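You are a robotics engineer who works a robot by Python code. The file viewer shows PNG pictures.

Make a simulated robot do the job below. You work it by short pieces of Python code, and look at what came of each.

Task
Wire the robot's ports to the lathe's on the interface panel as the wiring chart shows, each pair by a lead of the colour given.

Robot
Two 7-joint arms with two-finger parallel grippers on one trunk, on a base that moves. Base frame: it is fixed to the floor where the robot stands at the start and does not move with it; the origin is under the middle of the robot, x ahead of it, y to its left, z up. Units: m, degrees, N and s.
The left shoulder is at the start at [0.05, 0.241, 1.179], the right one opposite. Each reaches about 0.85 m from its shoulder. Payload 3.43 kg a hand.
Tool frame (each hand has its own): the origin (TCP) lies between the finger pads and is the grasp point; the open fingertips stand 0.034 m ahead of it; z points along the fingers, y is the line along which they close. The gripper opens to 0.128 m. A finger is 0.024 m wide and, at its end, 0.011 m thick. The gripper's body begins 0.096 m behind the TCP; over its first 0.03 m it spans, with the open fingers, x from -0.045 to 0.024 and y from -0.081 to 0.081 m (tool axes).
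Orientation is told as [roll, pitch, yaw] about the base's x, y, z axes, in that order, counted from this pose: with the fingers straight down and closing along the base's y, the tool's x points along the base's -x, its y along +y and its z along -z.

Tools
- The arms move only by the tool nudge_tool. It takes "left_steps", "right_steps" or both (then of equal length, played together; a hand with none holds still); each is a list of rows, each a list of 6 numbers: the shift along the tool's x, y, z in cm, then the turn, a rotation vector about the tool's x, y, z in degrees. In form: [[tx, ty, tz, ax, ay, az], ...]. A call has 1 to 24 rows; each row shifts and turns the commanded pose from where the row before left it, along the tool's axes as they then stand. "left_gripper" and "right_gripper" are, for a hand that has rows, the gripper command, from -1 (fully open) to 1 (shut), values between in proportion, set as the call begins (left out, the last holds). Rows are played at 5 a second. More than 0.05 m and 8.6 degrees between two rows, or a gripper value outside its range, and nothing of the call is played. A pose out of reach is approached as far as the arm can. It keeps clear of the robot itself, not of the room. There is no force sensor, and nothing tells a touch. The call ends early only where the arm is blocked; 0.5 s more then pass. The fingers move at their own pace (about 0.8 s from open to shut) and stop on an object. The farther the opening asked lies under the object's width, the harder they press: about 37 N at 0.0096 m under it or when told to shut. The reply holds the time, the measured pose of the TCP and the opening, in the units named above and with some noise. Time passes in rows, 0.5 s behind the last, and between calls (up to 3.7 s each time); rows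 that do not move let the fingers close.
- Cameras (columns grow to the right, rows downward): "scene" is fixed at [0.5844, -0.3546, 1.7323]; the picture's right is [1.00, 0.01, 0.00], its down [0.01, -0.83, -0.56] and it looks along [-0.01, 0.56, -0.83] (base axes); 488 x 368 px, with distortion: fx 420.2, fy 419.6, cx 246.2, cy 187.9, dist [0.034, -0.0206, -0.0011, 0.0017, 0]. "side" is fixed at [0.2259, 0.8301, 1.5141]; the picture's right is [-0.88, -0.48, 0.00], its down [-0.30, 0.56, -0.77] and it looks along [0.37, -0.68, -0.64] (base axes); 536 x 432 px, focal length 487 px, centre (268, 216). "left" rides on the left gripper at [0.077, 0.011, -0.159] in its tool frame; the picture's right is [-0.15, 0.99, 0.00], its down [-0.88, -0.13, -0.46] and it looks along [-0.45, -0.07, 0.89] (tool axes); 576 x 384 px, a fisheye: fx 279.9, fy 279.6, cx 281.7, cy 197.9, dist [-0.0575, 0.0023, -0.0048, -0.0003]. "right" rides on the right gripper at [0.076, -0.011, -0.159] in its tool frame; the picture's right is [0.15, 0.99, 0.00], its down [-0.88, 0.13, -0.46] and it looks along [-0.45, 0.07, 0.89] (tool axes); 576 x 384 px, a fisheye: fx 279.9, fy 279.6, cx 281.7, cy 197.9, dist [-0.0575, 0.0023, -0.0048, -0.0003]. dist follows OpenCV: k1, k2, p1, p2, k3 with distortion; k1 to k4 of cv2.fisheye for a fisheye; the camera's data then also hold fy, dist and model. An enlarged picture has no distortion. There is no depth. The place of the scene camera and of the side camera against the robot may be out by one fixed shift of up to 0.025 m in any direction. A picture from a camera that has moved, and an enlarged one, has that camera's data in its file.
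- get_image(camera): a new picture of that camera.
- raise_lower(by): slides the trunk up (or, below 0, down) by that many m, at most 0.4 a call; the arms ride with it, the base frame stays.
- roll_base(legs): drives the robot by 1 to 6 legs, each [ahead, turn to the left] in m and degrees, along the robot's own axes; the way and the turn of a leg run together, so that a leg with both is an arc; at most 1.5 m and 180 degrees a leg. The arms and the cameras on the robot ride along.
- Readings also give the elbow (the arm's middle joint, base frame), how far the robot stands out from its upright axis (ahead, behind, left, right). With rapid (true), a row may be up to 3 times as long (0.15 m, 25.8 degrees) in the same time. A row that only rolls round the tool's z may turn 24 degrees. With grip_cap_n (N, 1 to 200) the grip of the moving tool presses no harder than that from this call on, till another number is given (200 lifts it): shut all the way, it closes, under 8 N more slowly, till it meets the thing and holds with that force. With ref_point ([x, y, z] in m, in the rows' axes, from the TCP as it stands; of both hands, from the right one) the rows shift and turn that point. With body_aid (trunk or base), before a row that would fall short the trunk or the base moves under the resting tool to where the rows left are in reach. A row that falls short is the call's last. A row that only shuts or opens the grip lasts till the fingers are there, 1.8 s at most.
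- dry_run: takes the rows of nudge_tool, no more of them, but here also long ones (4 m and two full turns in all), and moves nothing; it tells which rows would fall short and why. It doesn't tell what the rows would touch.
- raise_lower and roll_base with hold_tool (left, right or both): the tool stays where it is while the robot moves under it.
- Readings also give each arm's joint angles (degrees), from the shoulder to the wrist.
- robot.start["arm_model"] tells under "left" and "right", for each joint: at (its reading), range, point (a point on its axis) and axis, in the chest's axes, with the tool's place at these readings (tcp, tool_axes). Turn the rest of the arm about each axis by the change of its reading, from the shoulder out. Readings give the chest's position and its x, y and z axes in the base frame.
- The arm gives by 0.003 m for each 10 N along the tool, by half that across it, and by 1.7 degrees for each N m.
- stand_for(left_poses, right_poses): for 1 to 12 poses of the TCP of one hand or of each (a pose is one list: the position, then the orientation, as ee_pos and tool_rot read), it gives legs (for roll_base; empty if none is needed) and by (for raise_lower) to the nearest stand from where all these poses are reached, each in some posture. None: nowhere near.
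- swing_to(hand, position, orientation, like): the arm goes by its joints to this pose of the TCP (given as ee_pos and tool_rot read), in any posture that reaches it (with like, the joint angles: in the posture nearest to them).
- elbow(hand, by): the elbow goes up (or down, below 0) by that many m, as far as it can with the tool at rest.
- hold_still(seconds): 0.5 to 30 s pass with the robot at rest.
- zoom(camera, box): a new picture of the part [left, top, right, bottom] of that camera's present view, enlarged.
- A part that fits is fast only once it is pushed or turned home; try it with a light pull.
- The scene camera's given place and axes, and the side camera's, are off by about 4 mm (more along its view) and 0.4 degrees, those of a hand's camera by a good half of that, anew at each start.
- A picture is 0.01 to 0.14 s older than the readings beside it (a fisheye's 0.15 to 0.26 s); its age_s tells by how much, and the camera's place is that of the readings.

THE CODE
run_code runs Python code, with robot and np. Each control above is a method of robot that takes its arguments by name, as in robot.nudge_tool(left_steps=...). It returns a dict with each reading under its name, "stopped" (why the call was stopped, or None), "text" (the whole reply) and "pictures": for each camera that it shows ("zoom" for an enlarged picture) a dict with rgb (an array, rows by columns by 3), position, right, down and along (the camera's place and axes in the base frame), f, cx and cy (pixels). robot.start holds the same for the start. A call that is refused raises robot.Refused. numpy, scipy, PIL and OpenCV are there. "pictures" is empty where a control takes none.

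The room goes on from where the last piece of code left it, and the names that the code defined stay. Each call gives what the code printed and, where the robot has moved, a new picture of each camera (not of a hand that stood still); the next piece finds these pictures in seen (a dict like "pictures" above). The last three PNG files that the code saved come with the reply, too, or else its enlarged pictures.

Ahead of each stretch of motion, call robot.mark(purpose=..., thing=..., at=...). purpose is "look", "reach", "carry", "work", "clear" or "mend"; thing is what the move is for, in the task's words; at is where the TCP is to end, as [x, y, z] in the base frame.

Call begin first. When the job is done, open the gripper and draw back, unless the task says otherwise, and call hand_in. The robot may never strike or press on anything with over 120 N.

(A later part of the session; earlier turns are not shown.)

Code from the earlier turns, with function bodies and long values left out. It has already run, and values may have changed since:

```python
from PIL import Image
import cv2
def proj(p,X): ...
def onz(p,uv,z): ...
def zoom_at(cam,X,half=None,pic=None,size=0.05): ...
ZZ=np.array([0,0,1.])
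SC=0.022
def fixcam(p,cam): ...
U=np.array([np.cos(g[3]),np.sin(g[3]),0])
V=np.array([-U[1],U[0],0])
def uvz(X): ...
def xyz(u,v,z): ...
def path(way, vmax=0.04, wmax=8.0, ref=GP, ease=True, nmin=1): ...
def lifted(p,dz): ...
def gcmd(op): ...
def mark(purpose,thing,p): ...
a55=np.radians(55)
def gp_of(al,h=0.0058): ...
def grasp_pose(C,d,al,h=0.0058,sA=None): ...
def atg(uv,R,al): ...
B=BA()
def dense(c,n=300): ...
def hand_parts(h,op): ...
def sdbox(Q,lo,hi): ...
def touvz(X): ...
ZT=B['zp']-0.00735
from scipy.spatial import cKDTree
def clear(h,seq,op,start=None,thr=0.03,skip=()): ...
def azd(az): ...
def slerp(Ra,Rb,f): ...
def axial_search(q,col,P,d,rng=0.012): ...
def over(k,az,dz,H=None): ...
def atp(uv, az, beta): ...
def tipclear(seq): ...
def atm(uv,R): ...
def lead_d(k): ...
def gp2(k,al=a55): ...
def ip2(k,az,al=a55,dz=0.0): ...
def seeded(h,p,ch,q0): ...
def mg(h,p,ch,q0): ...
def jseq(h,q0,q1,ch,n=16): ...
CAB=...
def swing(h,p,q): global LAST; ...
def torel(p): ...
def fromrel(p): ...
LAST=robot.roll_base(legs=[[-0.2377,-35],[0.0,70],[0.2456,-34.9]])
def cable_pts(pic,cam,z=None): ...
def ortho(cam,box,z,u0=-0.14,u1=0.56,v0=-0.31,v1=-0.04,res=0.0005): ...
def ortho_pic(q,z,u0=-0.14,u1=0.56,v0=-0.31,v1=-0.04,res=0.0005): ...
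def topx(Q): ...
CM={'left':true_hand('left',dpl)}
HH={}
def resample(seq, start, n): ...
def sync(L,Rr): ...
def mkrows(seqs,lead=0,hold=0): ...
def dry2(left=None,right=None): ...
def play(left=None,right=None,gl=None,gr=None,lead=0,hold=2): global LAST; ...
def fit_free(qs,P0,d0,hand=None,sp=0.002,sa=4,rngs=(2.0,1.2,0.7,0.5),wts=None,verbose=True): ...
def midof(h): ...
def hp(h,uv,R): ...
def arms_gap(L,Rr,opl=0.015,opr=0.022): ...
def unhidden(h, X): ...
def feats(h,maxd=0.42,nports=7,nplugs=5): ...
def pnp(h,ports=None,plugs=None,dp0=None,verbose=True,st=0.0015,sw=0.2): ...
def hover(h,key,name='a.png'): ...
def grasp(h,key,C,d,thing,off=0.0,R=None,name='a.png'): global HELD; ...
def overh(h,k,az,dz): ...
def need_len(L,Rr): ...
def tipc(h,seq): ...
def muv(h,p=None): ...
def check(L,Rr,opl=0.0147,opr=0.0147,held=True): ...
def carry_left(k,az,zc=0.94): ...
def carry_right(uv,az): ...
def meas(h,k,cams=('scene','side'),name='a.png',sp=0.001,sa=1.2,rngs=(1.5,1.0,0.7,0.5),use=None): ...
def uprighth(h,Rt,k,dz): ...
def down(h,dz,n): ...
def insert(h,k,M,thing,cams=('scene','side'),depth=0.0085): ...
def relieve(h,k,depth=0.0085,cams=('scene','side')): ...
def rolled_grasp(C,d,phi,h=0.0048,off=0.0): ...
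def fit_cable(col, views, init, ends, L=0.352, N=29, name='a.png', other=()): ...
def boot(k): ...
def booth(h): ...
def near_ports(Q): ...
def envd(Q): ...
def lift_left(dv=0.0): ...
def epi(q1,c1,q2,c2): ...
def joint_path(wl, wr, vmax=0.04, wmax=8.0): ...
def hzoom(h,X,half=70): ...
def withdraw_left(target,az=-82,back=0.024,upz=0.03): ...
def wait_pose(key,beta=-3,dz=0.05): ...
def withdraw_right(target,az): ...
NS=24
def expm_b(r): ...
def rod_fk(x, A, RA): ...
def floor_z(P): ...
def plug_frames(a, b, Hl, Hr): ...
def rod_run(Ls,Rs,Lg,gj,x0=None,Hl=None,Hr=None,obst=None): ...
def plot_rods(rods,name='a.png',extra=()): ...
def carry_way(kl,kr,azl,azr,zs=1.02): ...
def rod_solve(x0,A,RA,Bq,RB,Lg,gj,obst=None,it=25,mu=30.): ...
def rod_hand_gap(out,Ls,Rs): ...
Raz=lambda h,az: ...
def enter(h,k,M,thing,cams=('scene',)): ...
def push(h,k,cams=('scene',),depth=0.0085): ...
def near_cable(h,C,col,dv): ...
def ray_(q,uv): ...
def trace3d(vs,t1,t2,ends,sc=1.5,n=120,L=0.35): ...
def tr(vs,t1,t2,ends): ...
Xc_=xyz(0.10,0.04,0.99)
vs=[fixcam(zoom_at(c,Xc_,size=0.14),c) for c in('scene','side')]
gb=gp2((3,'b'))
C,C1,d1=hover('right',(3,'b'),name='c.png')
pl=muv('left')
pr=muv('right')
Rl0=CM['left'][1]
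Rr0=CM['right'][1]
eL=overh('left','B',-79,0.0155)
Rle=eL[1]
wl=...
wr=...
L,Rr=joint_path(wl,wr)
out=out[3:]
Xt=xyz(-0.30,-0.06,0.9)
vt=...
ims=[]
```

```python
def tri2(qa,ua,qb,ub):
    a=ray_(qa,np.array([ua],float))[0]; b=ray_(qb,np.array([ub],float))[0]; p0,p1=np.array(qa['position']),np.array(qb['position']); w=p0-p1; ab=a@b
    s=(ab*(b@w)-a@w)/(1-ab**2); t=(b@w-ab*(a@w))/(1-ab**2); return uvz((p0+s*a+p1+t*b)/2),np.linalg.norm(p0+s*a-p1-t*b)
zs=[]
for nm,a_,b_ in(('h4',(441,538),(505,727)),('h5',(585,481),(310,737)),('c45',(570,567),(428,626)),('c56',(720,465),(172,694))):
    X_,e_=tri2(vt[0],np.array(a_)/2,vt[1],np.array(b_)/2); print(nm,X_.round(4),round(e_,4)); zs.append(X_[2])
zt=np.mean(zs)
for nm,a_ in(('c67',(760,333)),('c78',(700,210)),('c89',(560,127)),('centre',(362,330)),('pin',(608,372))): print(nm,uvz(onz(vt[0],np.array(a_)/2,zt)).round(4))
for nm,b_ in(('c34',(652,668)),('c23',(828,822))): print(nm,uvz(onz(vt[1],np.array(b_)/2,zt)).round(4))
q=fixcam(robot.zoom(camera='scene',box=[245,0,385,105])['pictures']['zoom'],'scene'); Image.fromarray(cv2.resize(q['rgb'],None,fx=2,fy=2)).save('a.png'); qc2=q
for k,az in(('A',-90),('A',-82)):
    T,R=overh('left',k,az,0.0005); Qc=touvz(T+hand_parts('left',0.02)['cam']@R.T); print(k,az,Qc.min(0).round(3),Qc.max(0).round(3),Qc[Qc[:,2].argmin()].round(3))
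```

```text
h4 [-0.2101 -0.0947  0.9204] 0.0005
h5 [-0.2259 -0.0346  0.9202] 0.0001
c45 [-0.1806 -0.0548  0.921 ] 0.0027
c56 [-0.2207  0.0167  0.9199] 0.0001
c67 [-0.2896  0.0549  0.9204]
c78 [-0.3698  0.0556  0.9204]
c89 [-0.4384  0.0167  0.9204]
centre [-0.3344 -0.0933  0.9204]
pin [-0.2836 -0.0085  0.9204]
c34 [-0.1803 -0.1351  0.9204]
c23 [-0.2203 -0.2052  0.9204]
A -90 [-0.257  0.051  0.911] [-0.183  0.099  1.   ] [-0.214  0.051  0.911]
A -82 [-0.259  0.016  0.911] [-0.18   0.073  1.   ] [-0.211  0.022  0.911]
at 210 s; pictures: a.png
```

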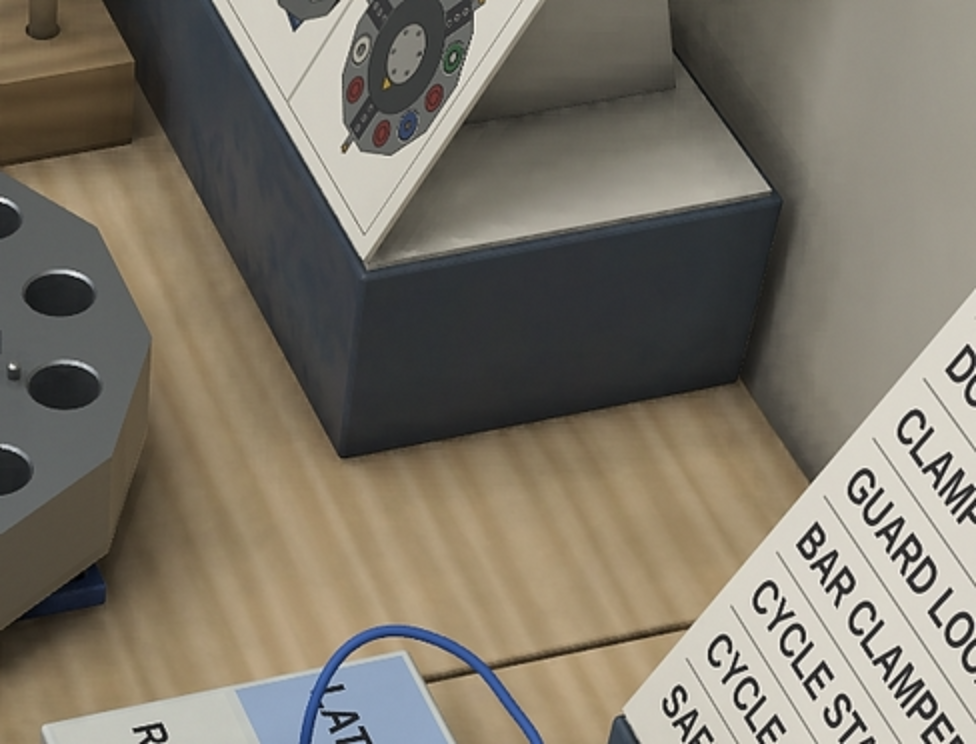

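```python
c2=uvz(onz(qc2,np.array([343,457])/2,ZT)); c2b=uvz(onz(qc2,np.array([738,380])/2,ZT)); print(c2.round(3),c2b.round(3))
for z in(0.93,0.94,0.95,0.96): print(z,uvz(onz(qc2,np.array([367,272])/2,z)).round(3))
envd0=envd if 'envd0' not in globals() else envd0
def envd(Q):
    out=envd0(Q); rr=np.hypot(Q[:,0]+0.330,Q[:,1]+0.095)-0.156; zz=Q[:,2]-0.922
    out['turret']=np.hypot(np.maximum(rr,0),np.maximum(zz,0))+np.minimum(np.maximum(rr,zz),0)
    out['chart2']=np.maximum(sdbox(Q,[-0.7,c2[1]-0.004,0],[c2[0]+0.006,0.36,1.21]),(Q[:,2]-0.95)*0.5-(Q[:,1]-c2[1]+0.004)*0.866)
    return out
for k in 'BA':
    for az in(-100,-95,-90,-86,-82): print(k,az,clear('left',[overh('left',k,az,0.0005)],0.023,thr=0.05))
```

```text
[-0.284  0.15   0.838] [-0.284  0.348  0.838]
0.93 [-0.294  0.156  0.93 ]
0.94 [-0.282  0.15   0.94 ]
0.95 [-0.269  0.144  0.95 ]
0.96 [-0.257  0.138  0.96 ]
B -100 fing-panel 6mm@0, fing-chart 40mm@0, fing-plugs 33mm@0, fing-2D 41mm@0, body-chart 19mm@0, cam-panel 48mm@0 (of 1)
B -95 fing-panel 6mm@0, fing-chart 47mm@0, fing-plugs 33mm@0, fing-2D 41mm@0, body-chart 27mm@0, cam-panel 50mm@0 (of 1)
B -90 fing-panel 6mm@0, fing-plugs 34mm@0, fing-2D 40mm@0, body-chart 35mm@0, cam-turret 44mm@0 (of 1)
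B -86 fing-panel 6mm@0, fing-plugs 33mm@0, fing-2D 40mm@0, body-chart 41mm@0, cam-turret 33mm@0 (of 1)
B -82 fing-panel 6mm@0, fing-plugs 33mm@0, fing-2D 37mm@0, body-chart 47mm@0, cam-panel 49mm@0, cam-turret 26mm@0 (of 1)
A -100 fing-panel 6mm@0, fing-chart 49mm@0, body-chart2 47mm@0, cam-chart2 31mm@0 (of 1)
A -95 fing-panel 6mm@0, cam-turret 33mm@0, cam-chart2 35mm@0 (of 1)
A -90 fing-panel 6mm@0, cam-turret 17mm@0 (of 1)
A -86 fing-panel 6mm@0, cam-turret 7mm@0 (of 1)
A -82 fing-panel 6mm@0, cam-turret 1mm@0 (of 1)
at 210 s; pictures: none, as the robot has not moved
```

```python
eL=overh('left','B',-85,0.0155); Rle=eL[1]
wl=[CM['left'],hp('left',pl+[-0.002,0.004,.015],slerp(Rl0,Rle,.1)),hp('left',(0.03,-0.16,0.975),slerp(Rl0,Rle,.45)),hp('left',(-0.01,-0.07,1.022),slerp(Rl0,Rle,.85)),hp('left',(-0.012,0.025,1.02),Rle),hp('left',(0.014,0.064,0.982),Rle),hp('left',(0.05,0.066,0.943),Rle),eL]
L,Rr=joint_path(wl,wr); check(L,Rr)
eA=overh('left','A',-95,-0.009)
print(dry2(L[::2]+[L[-1],overh('left','A',-95,0.03),eA],None))
e1=overh('right','1',25,-0.009); print(dry2(None,Rr[::2]+[Rr[-1],e1]))
```

```text
rows 19 19 every row is in reach
 L fing-panel 21mm@18 (of 19) {'table': 27, 'panel': [172, 165, 156, 146, 137, 129, 123, 119, 117, 114, 109, 107, 106, 104, 90, 67, 43, 19, 6]}
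 R fing-table 6mm@0 (of 19) {'table': 18}
 gap [149, 185, 226, 252, 275, 280, 271, 263, 255, 245, 228, 207, 188, 166, 145, 132, 118, 108, 100]
 cable needed [327, 312, 301, 294, 288, 283, 279, 278, 278, 275, 267, 255, 243, 226, 210, 201, 197, 200, 201]
left hand would fall short: row 12, 13 (row 12: the arm is stretched; short by 0.016 m and 3.0 degrees; no clear posture reaches the last pose from here; it does with the base 0.1 m ahead and 0.0 to the left; it does with the tool turned by [23.0, -8.0, 18.0] degrees about the base axes; with body_aid the robot looks for a place from which the rows are in reach)
right hand would fall short: row 10, 11, 12 (row 10: the arm would meet the other arm; short by 0.005 m and 0.0 degrees; the last pose is in reach with the trunk moved by -0.2 m; with body_aid the robot looks for a place from which the rows are in reach)
at 210 s; pictures: scene, side
```

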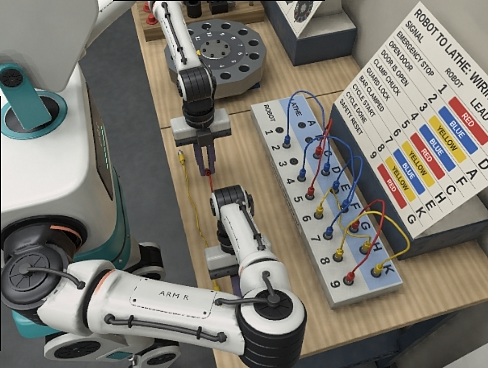

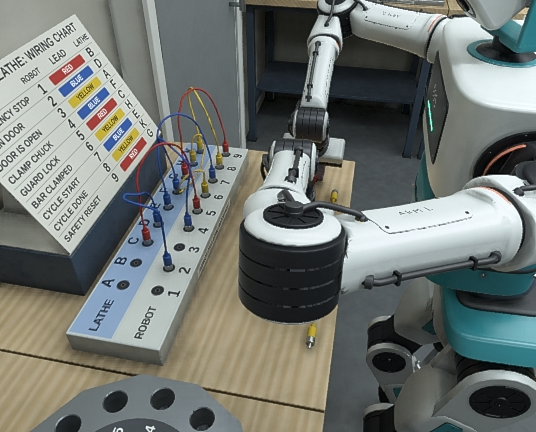

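```python
def H_of(al):
    Cc=B['P'][(1,'a')]; d=lead_d((1,'a')); T,R=grasp_pose(Cc,d,al); return dict(P=R.T@(Cc+SC*d-T),d=R.T@d)
print(H_of(a55),HH['left'])
for al in(48,45,42,40):
    Hh=H_of(np.radians(al))
    print(al,'table',clear('left',[gp2((1,'a'),np.radians(al))],0.025,thr=0.05))
    for az in(-88,-82):
        print('  ',az,clear('left',[over('A',az,0.0005,Hh)],0.023,thr=0.05),'|',dry2(L[::2]+[L[-1],over('A',az,0.03,Hh),over('A',az,-0.009,Hh)],None)[:110])
```

```text
{'P': array([ 0.0107, -0.    ,  0.0425]), 'd': array([ 0.8192, -0.    ,  0.5736])} {'P': array([ 0.011 , -0.    ,  0.0431]), 'd': array([ 0.8177, -0.0087,  0.5756])}
48 table fing-table 2mm@0 (of 1)
   -88 fing-panel 6mm@0, cam-turret 30mm@0 (of 1) | every row is in reach
   -82 fing-panel 6mm@0, cam-turret 19mm@0 (of 1) | every row is in reach
45 table fing-table 2mm@0 (of 1)
   -88 fing-panel 6mm@0, cam-turret 37mm@0 (of 1) | every row is in reach
   -82 fing-panel 6mm@0, cam-turret 28mm@0 (of 1) | every row is in reach
42 table fing-table 2mm@0 (of 1)
   -88 fing-panel 6mm@0, cam-turret 45mm@0 (of 1) | every row is in reach
   -82 fing-panel 6mm@0, cam-turret 38mm@0 (of 1) | every row is in reach
40 table fing-table 2mm@0 (of 1)
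   -88 fing-panel 6mm@0 (of 1) | every row is in reach
   -82 fing-panel 6mm@0, cam-turret 45mm@0 (of 1) | every row is in reach
at 210 s; pictures: scene, side
```

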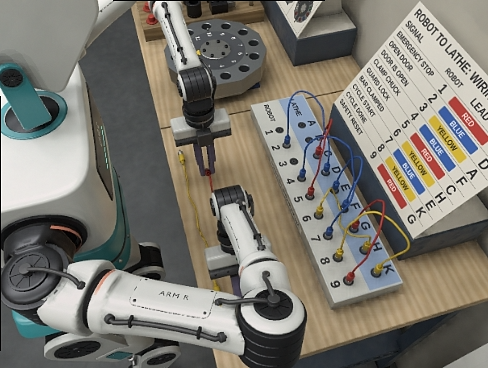

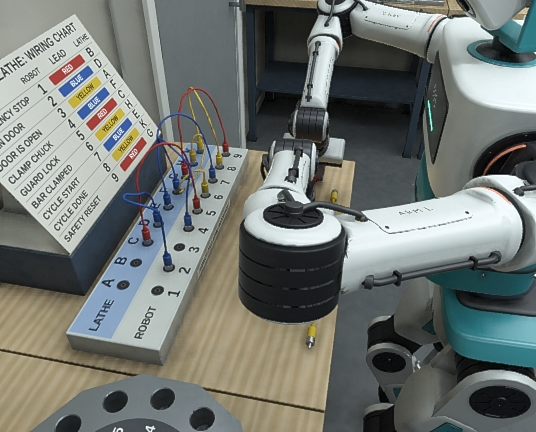

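```python
am=robot.start['arm_model']['left']; print([j['range'] for j in (am['joints'] if isinstance(am,dict) and 'joints' in am else am)] if not isinstance(am,dict) or 'joints' in am else am.keys())
r_=dry2(L[::2]+[L[-1],overh('left','B',-85,-0.009)],None); print(r_)
print(dry2([lifted(gp2((1,'a'),np.radians(45)),0.022),gp2((1,'a'),np.radians(45))],[Rr[4],Rr[6]]))
assert 'every row' in r_
mark('carry','red lead for 1-B',L[-1]); play(L,Rr,hold=3)
M=meas('left','B',cams=('scene',))
```

```text
dict_keys(['at', 'range', 'point', 'axis', 'slides', 'tcp', 'tool_axes'])
every row is in reach
every row is in reach
left t=214.9 rows=22 err=[ 1.4 -0.8 -1.3] rot=0.40 open=0.0137 q=[76.6, 33.0, -85.0, 45.2, 139.5, -70.6, -88.6]
right t=214.9 rows=22 err=[ 1.3  0.1 -0.4] rot=0.22 open=0.0134 q=[71.7, 5.1, -90.9, 107.3, 21.5, -69.5, 70.1]
left dt [ 0.3  2.6 -0.1] dw [ 0.1   0.05 -0.1 ] sd [0.15 0.37 0.2 ] A:0.06 1:0.04 B:0.07 3:0.05
 rigid tip-port uvz mm [1.65 1.4  4.54] tilt(u,v) deg [-0.2 -0.2] sleeve gap 13.99
 hand  tip-port uvz mm [1.59 1.23 4.56] tilt(u,v) deg [-0.3 -0.1] sleeve gap 14.01
 all   tip-port uvz mm [1.44 1.15 4.59] tilt(u,v) deg [-0.2 -0.1] sleeve gap 14.04 ['scene']
at 215 s; pictures: scene, right, left, side, a.png
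```

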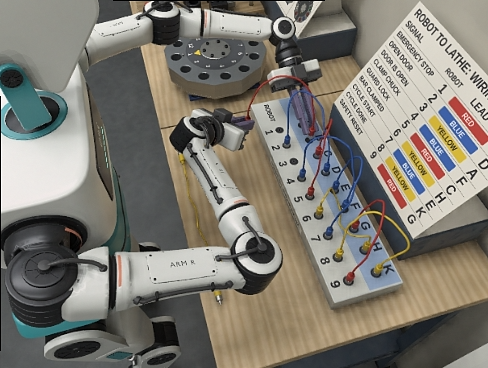

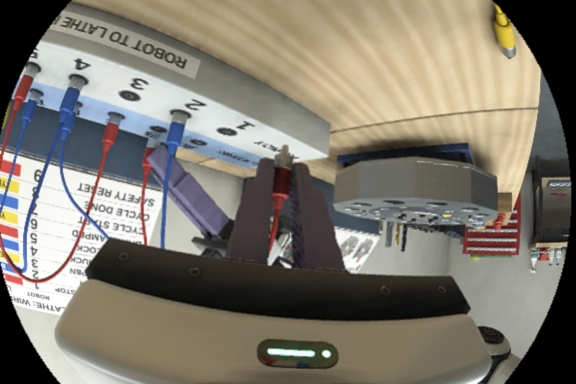

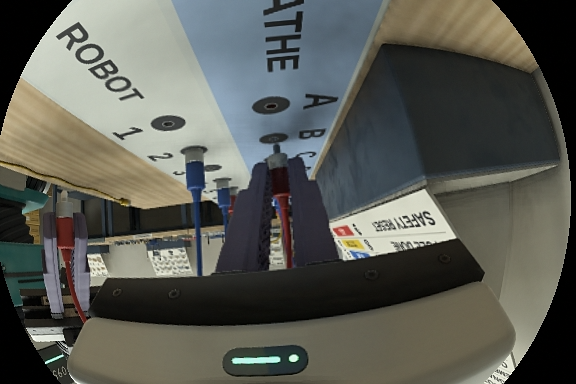

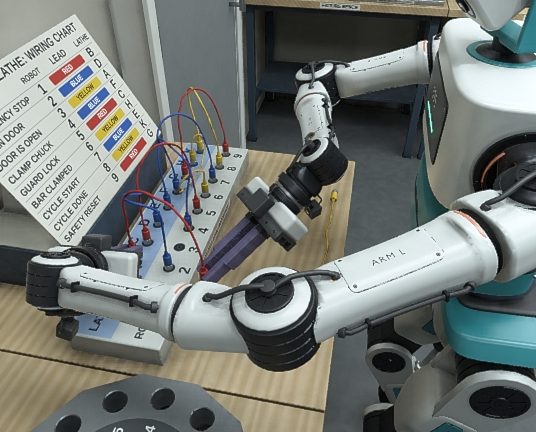

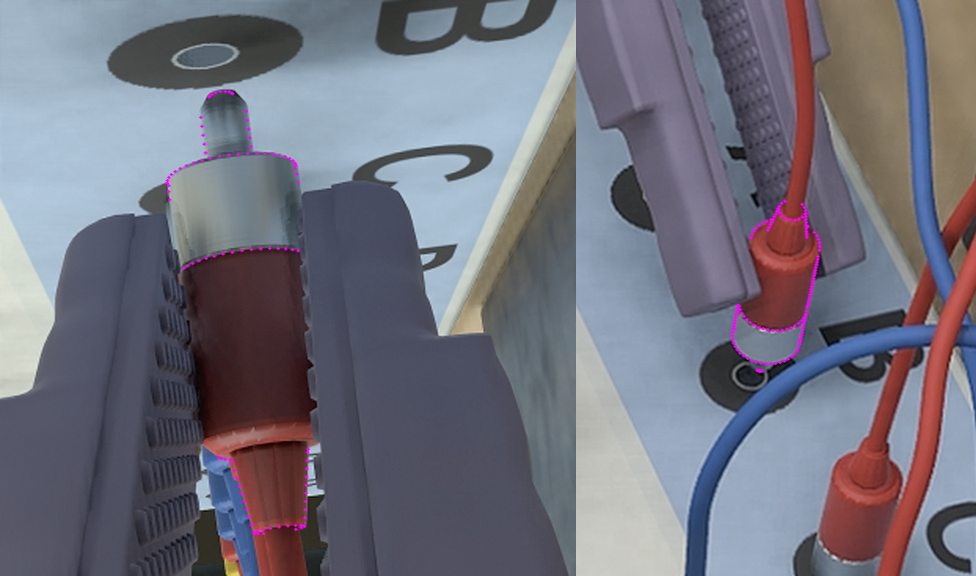

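```python
M,ok=insert('left','B',M,'red plug into port B',cams=('scene',)); print(ok)
if ok: ok=relieve('left','B',cams=('scene',))
CAB['1B']=out[-1]+np.outer(np.linspace(1,0,NS+1),[0,0,-0.015])
wp=wait_pose((1,'a'),beta=0,dz=0.07); wp=(wp[0]-0.095*U+0.06*V,wp[1])
T,R=CM['left']; l=azd(-85); w1=(T+0.028*l+0.024*ZZ,R)
way=[w1,atg((-0.045,0.05,0.975),slerp(R,wp[1],.15),a55),atg((-0.11,-0.05,0.965),slerp(R,wp[1],.6),a55),wp]
L=path([CM['left'],w1],vmax=0.02,ease=False)+path(way,ref=gp_of(a55),wmax=8.3)
print(clear('left',L,0.025,CM['left'])); del CAB['1B']
e4=overh('right','1',26,0.016); q4=muv('right',e4)
Rr=path([CM['right'],hp('right',(-0.002,-0.038,0.947),slerp(CM['right'][1],e4[1],.6)),hp('right',q4+[0,-0.003,0.012],e4[1]),e4],ref=midof('right'),vmax=0.025)
Rr=[CM['right']]*(len(L)-len(Rr)+1)+Rr
check(L,Rr,0.025,0.0147,held='right'); print(dry2(L+[L[-1]]*2,Rr+[overh('right','1',26,-0.009)]))
```

```text
left t=216.0 rows=5 err=[ 0.3 -1.2  4.2] rot=0.76 open=0.0137 q=[75.2, 33.0, -84.1, 44.6, 139.8, -70.5, -90.2]
left dt [-0.4  0.8 -0.8] dw [ 0.03  0.11 -0.1 ] sd [0.15 0.45 0.23] A:0.03 1:0.02 3:0.04
 rigid tip-port uvz mm [ 0.36 -0.22 -2.33] tilt(u,v) deg [0.6 0.3] sleeve gap 7.12
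 hand  tip-port uvz mm [ 0.47 -0.1  -2.35] tilt(u,v) deg [0.7 0.5] sleeve gap 7.10
 all   tip-port uvz mm [-0.12 -0.12 -2.33] tilt(u,v) deg [-0.1  0.4] sleeve gap 7.12 ['scene']
left t=217.6 rows=7 err=[ 0.3 -1.4  8.1] rot=1.18 open=0.0137 q=[74.1, 32.1, -83.4, 42.7, 140.0, -71.1, -91.6]
left dt [-0.5  1.   0.1] dw [ 0.03  0.02 -0.03] sd [0.14 0.46 0.21] A:0.03 1:0.01 3:0.00
 rigid tip-port uvz mm [ 0.61 -0.2  -9.12] tilt(u,v) deg [1.1 0.3] sleeve gap 0.33
 hand  tip-port uvz mm [ 1.16 -0.01 -9.11] tilt(u,v) deg [1.5 0.5] sleeve gap 0.34
 all   tip-port uvz mm [ 0.45  0.03 -8.99] tilt(u,v) deg [1.1 0.4] sleeve gap 0.46 ['scene']
True
left t=218.5 rows=4 err=[-0.4 -1.2  0.7] rot=0.28 open=0.0137 q=[74.6, 32.7, -83.6, 44.2, 138.9, -70.5, -90.2]
left dt [ 0.5  0.9 -1.9] dw [ 0.05  0.07 -0.12] sd [0.14 0.46 0.22] A:0.01 1:0.04 3:0.04
 rigid tip-port uvz mm [ 0.22 -0.22 -8.99] tilt(u,v) deg [0.2 0.1] sleeve gap 0.47
 hand  tip-port uvz mm [ 0.9  -0.08 -9.04] tilt(u,v) deg [0.6 0.2] sleeve gap 0.41
 all   tip-port uvz mm [ 0.05 -0.17 -8.94] tilt(u,v) deg [-0.1  0. ] sleeve gap 0.51 ['scene']
holds
fing-panel 11mm@0, fing-plugs 5mm@0, fing-1B 13mm@0 (of 13)
rows 13 14 every row is in reach
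 L fing-panel 11mm@0, fing-plugs 5mm@0 (of 13) 
 R fing-panel 21mm@13, fing-plugs 23mm@13, fing-2D 22mm@13 (of 14) {'panel': [52, 52, 52, 52, 52, 52, 52, 52, 43, 33, 32, 25, 14, 7]}
 gap [102, 102, 108, 113, 109, 101, 91, 93, 99, 110, 83, 74, 74, 77]
every row is in reach
at 219 s; pictures: scene, left, side, a.png, b.png
```

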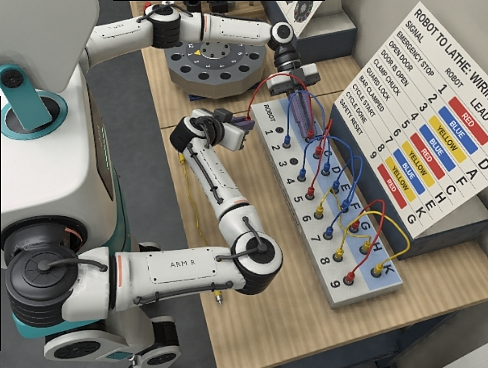

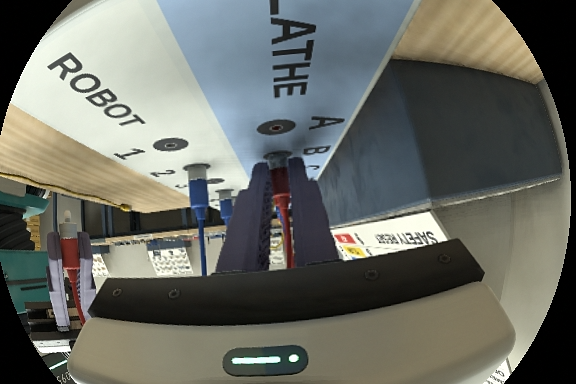

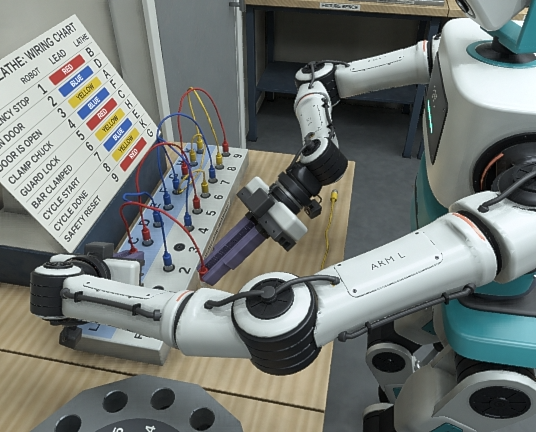

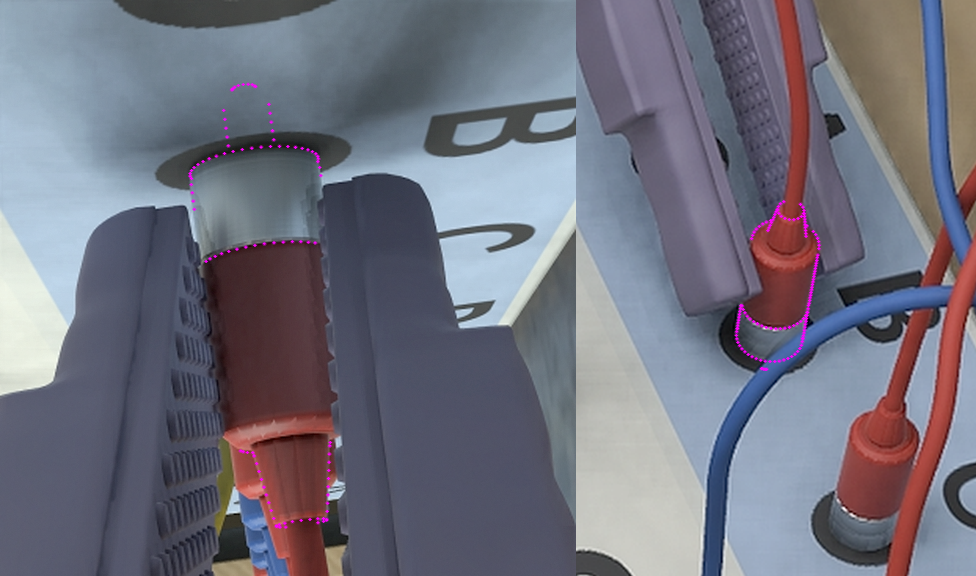

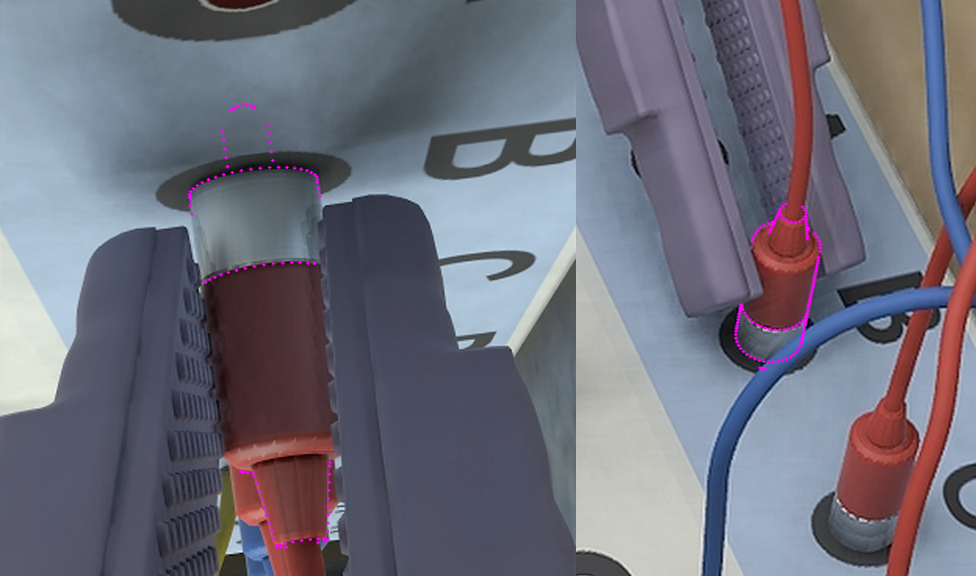

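```python
Xc_=xyz(0.03,0.0,0.99)
vs=[fixcam(zoom_at(c,Xc_,size=0.14),c) for c in('scene','side')]
Image.fromarray(np.hstack([cv2.resize(q['rgb'],(int(q['rgb'].shape[1]*720/q['rgb'].shape[0]),720)) for q in vs])).save('b.png')
print([q['rgb'].shape for q in vs])
```

```text
[(372, 488, 3), (432, 536, 3)]
at 219 s; pictures: b.png
```

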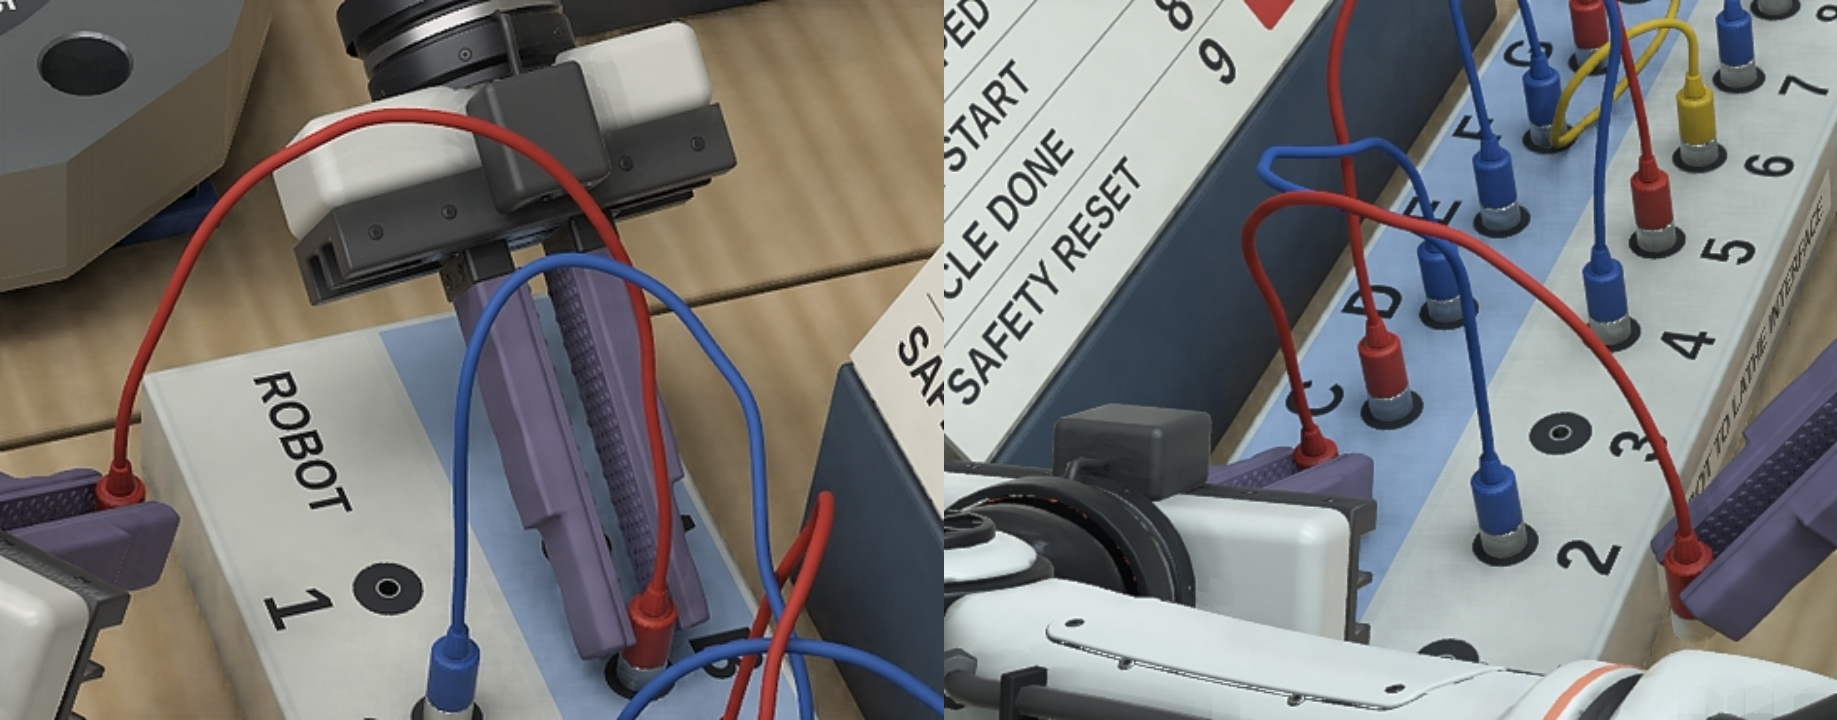

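```python
bR=(muv('right')+[0,0,0.0195],[0,0,1])
Q1=tr(vs,[(130,390),(165,300),(215,215),(290,150),(390,116),(480,128),(560,175),(620,255),(648,350),(655,450),(662,540)],
      [(1668,470),(1625,385),(1560,310),(1480,250),(1400,218),(1320,198),(1270,205),(1248,240),(1265,300),(1295,370)],[bR,boot('B')])
print(Q1[::2].round(3)); CAB['1B']=Q1; print(clear('left',L,0.025,CM['left'],thr=0.04)); plot_rods([Q1],'a.png')
```

```text
length 0.348
[[-0.003 -0.09   0.965]
 [-0.002 -0.087  0.989]
 [-0.003 -0.08   1.013]
 [-0.004 -0.071  1.036]
 [-0.005 -0.056  1.056]
 [-0.005 -0.036  1.07 ]
 [-0.003 -0.012  1.075]
 [ 0.004  0.011  1.071]
 [ 0.012  0.031  1.059]
 [ 0.022  0.045  1.041]
 [ 0.032  0.054  1.02 ]
 [ 0.04   0.058  0.997]
 [ 0.047  0.06   0.974]
 [ 0.054  0.063  0.95 ]
 [ 0.056  0.064  0.925]]
fing-panel 11mm@0, fing-turret 38mm@9, fing-plugs 5mm@0, fing-2D 38mm@0, fing-1B 13mm@0, cam-turret 32mm@0 (of 13)
at 219 s; pictures: a.png
```

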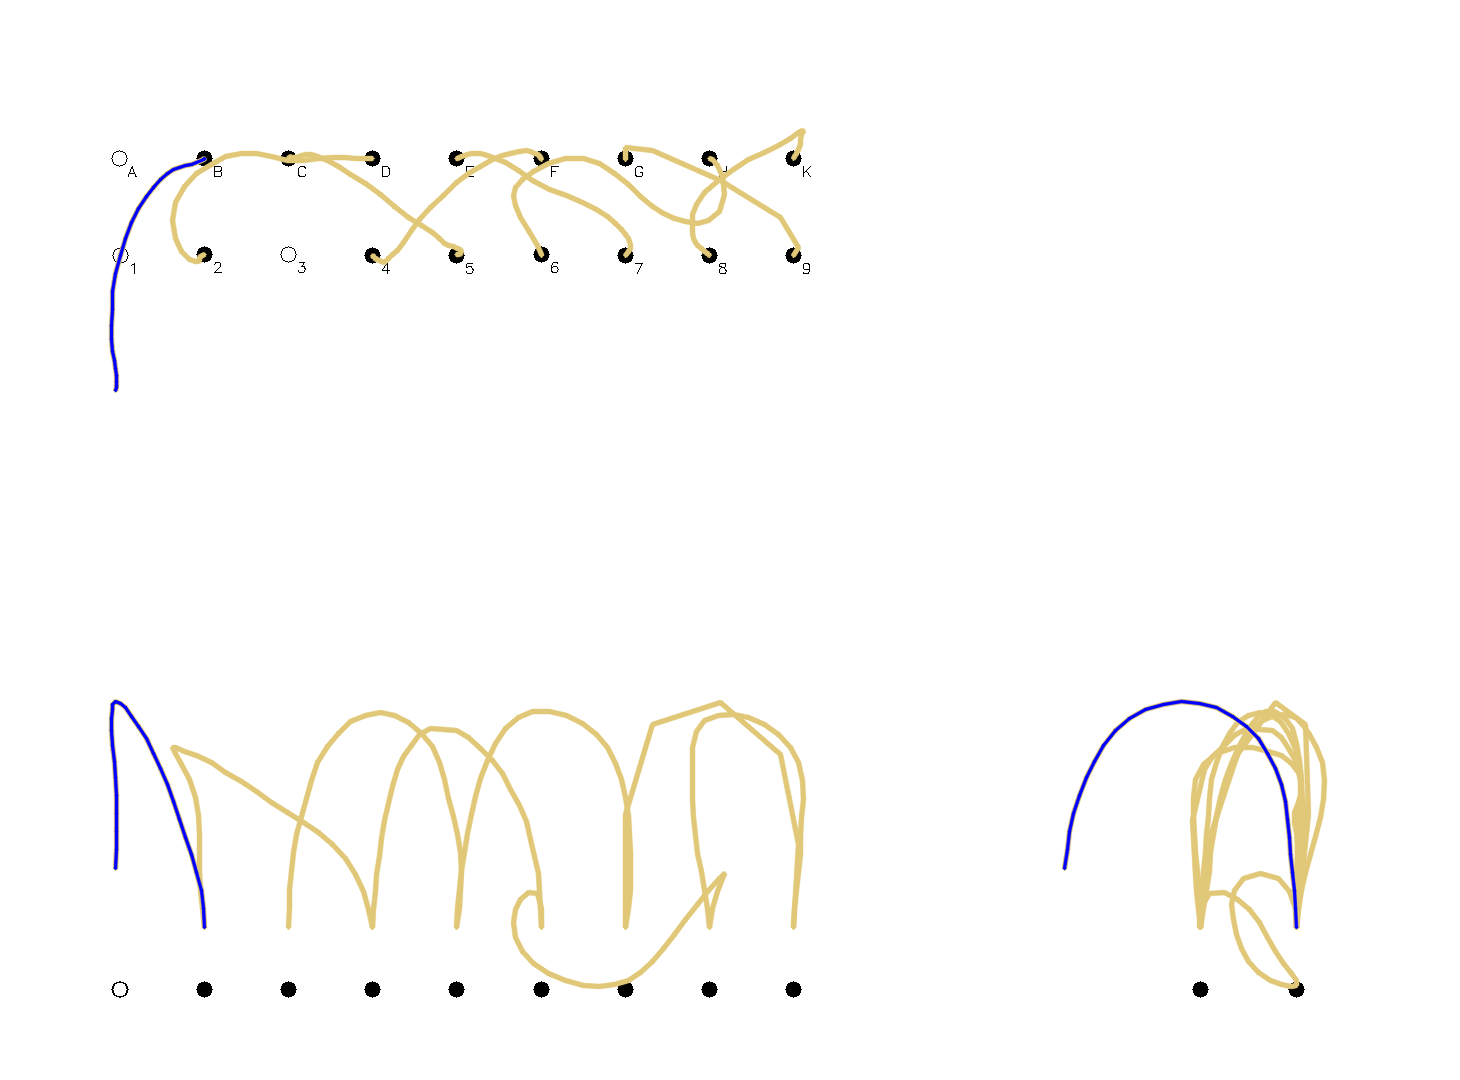

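```python
del CAB['1B']
mark('carry','red lead for 1-B',Rr[-1]); play(L,Rr,gl=gcmd(0.025),lead=1,hold=3); M=meas('right','1',cams=('scene','side'))
```

```text
left t=222.7 rows=18 err=[-0.6 -1.4  1.3] rot=0.46 open=0.0244 q=[102.2, 73.1, -104.1, 128.0, 91.6, -85.9, -35.5]
right t=222.7 rows=18 err=[ 2.5 -0.1 -0.3] rot=0.34 open=0.0134 q=[70.4, -2.2, -90.4, 87.1, 18.4, -68.5, 74.6]
right dt [-1.   1.8 -0.4] dw [ 0.02 -0.07  0.05] sd [0.35 0.24 0.2 ] 3:0.04 1:0.04
 rigid tip-port uvz mm [1.34 1.57 5.79] tilt(u,v) deg [-0.2 -0.2] sleeve gap 15.25
 hand  tip-port uvz mm [1.25 1.63 5.71] tilt(u,v) deg [ 0.1 -0.3] sleeve gap 15.16
 all   tip-port uvz mm [1.7  0.8  5.87] tilt(u,v) deg [ 0.2 -0.4] sleeve gap 15.33 ['scene', 'side']
at 223 s; pictures: scene, right, left, side, a.png
```

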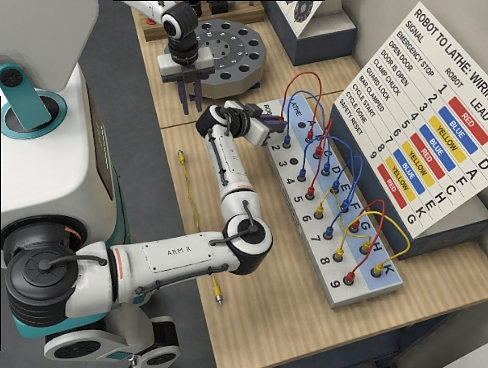

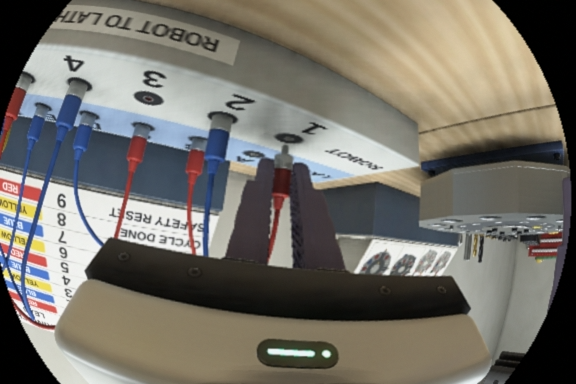

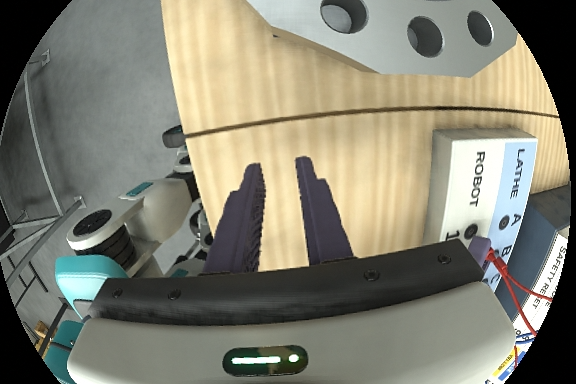

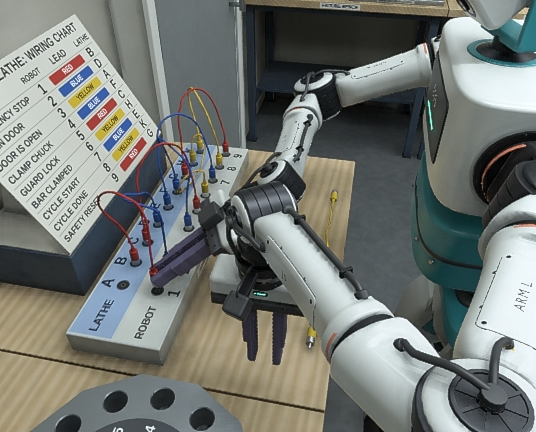

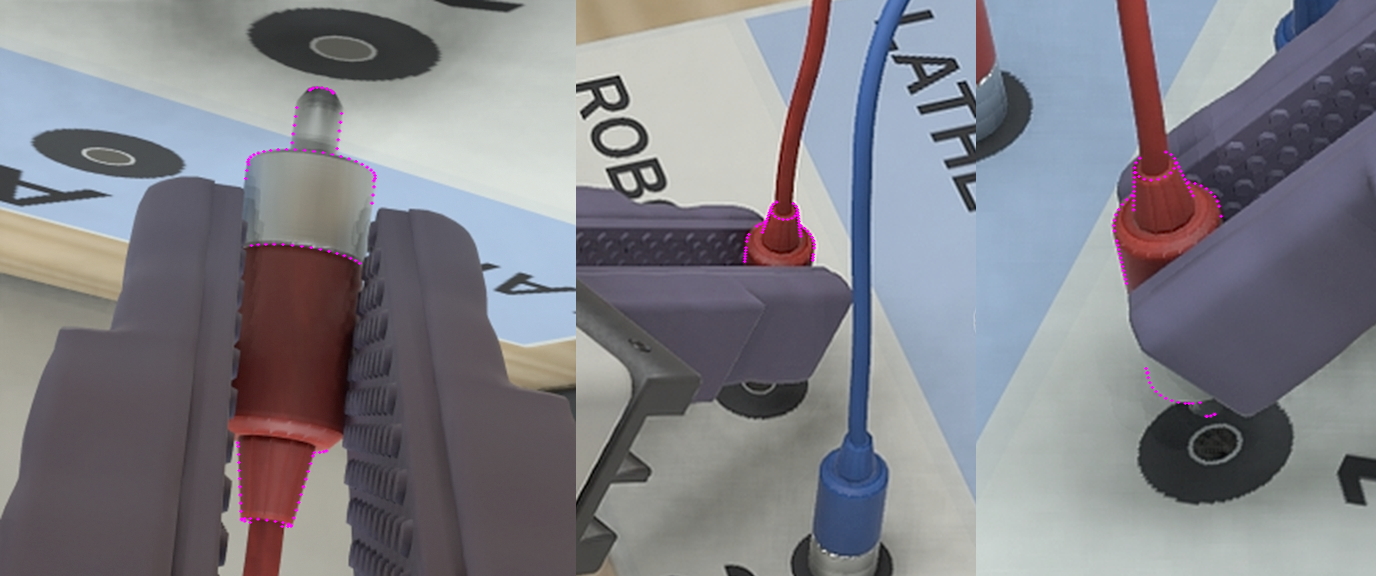

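```python
M,ok=insert('right','1',M,'red plug into port 1',cams=('scene','side')); print(ok)
if ok: ok=relieve('right','1',cams=('scene','side'))
```

```text
right t=223.9 rows=5 err=[ 1.4 -1.2  4.8] rot=0.24 open=0.0134 q=[69.1, -2.5, -91.2, 86.3, 16.3, -67.8, 75.4]
right dt [-1.5 -0.4 -1.3] dw [-0.02  0.06  0.  ] sd [1.38 0.39 0.64] 3:0.02
 rigid tip-port uvz mm [-0.11 -1.42 -2.31] tilt(u,v) deg [-0.   0.2] sleeve gap 7.15
 hand  tip-port uvz mm [-0.27 -1.11 -2.39] tilt(u,v) deg [0.1 0. ] sleeve gap 7.07
 all   tip-port uvz mm [-0.64 -0.3  -2.55] tilt(u,v) deg [0.  0.1] sleeve gap 6.91 ['scene', 'side']
right t=225.6 rows=7 err=[-0.  -1.9  9.5] rot=1.06 open=0.0134 q=[68.0, -2.4, -91.7, 86.1, 14.3, -67.1, 76.2]
right dt [ 0.2 -0.2 -0.6] dw [-0.01  0.02 -0.01] sd [1.39 0.4  0.59] 3:0.01
 rigid tip-port uvz mm [-0.14 -1.43 -8.52] tilt(u,v) deg [-0.5  1. ] sleeve gap 0.93
 hand  tip-port uvz mm [-0.59 -0.57 -8.57] tilt(u,v) deg [-0.6  1.3] sleeve gap 0.88
 all   tip-port uvz mm [-0.77 -0.01 -8.7 ] tilt(u,v) deg [-0.4  1.1] sleeve gap 0.75 ['scene', 'side']
True
right t=226.5 rows=4 err=[ 0.1 -1.7  0.1] rot=0.08 open=0.0134 q=[68.4, -2.5, -91.1, 85.9, 16.0, -67.4, 75.2]
right dt [-0.3 -0.1 -0.3] dw [-0.    0.01 -0.  ] sd [1.39 0.39 0.61] 3:0.00
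 rigid tip-port uvz mm [-0.18 -1.8  -8.2 ] tilt(u,v) deg [-0.  -0.1] sleeve gap 1.25
 hand  tip-port uvz mm [-0.63 -0.94 -8.27] tilt(u,v) deg [-0.2  0.2] sleeve gap 1.19
 all   tip-port uvz mm [-0.94 -0.25 -8.45] tilt(u,v) deg [-0.1  0.1] sleeve gap 1.00 ['scene', 'side']
PULLED OUT
at 227 s; pictures: scene, right, side, a.png, b.png
```

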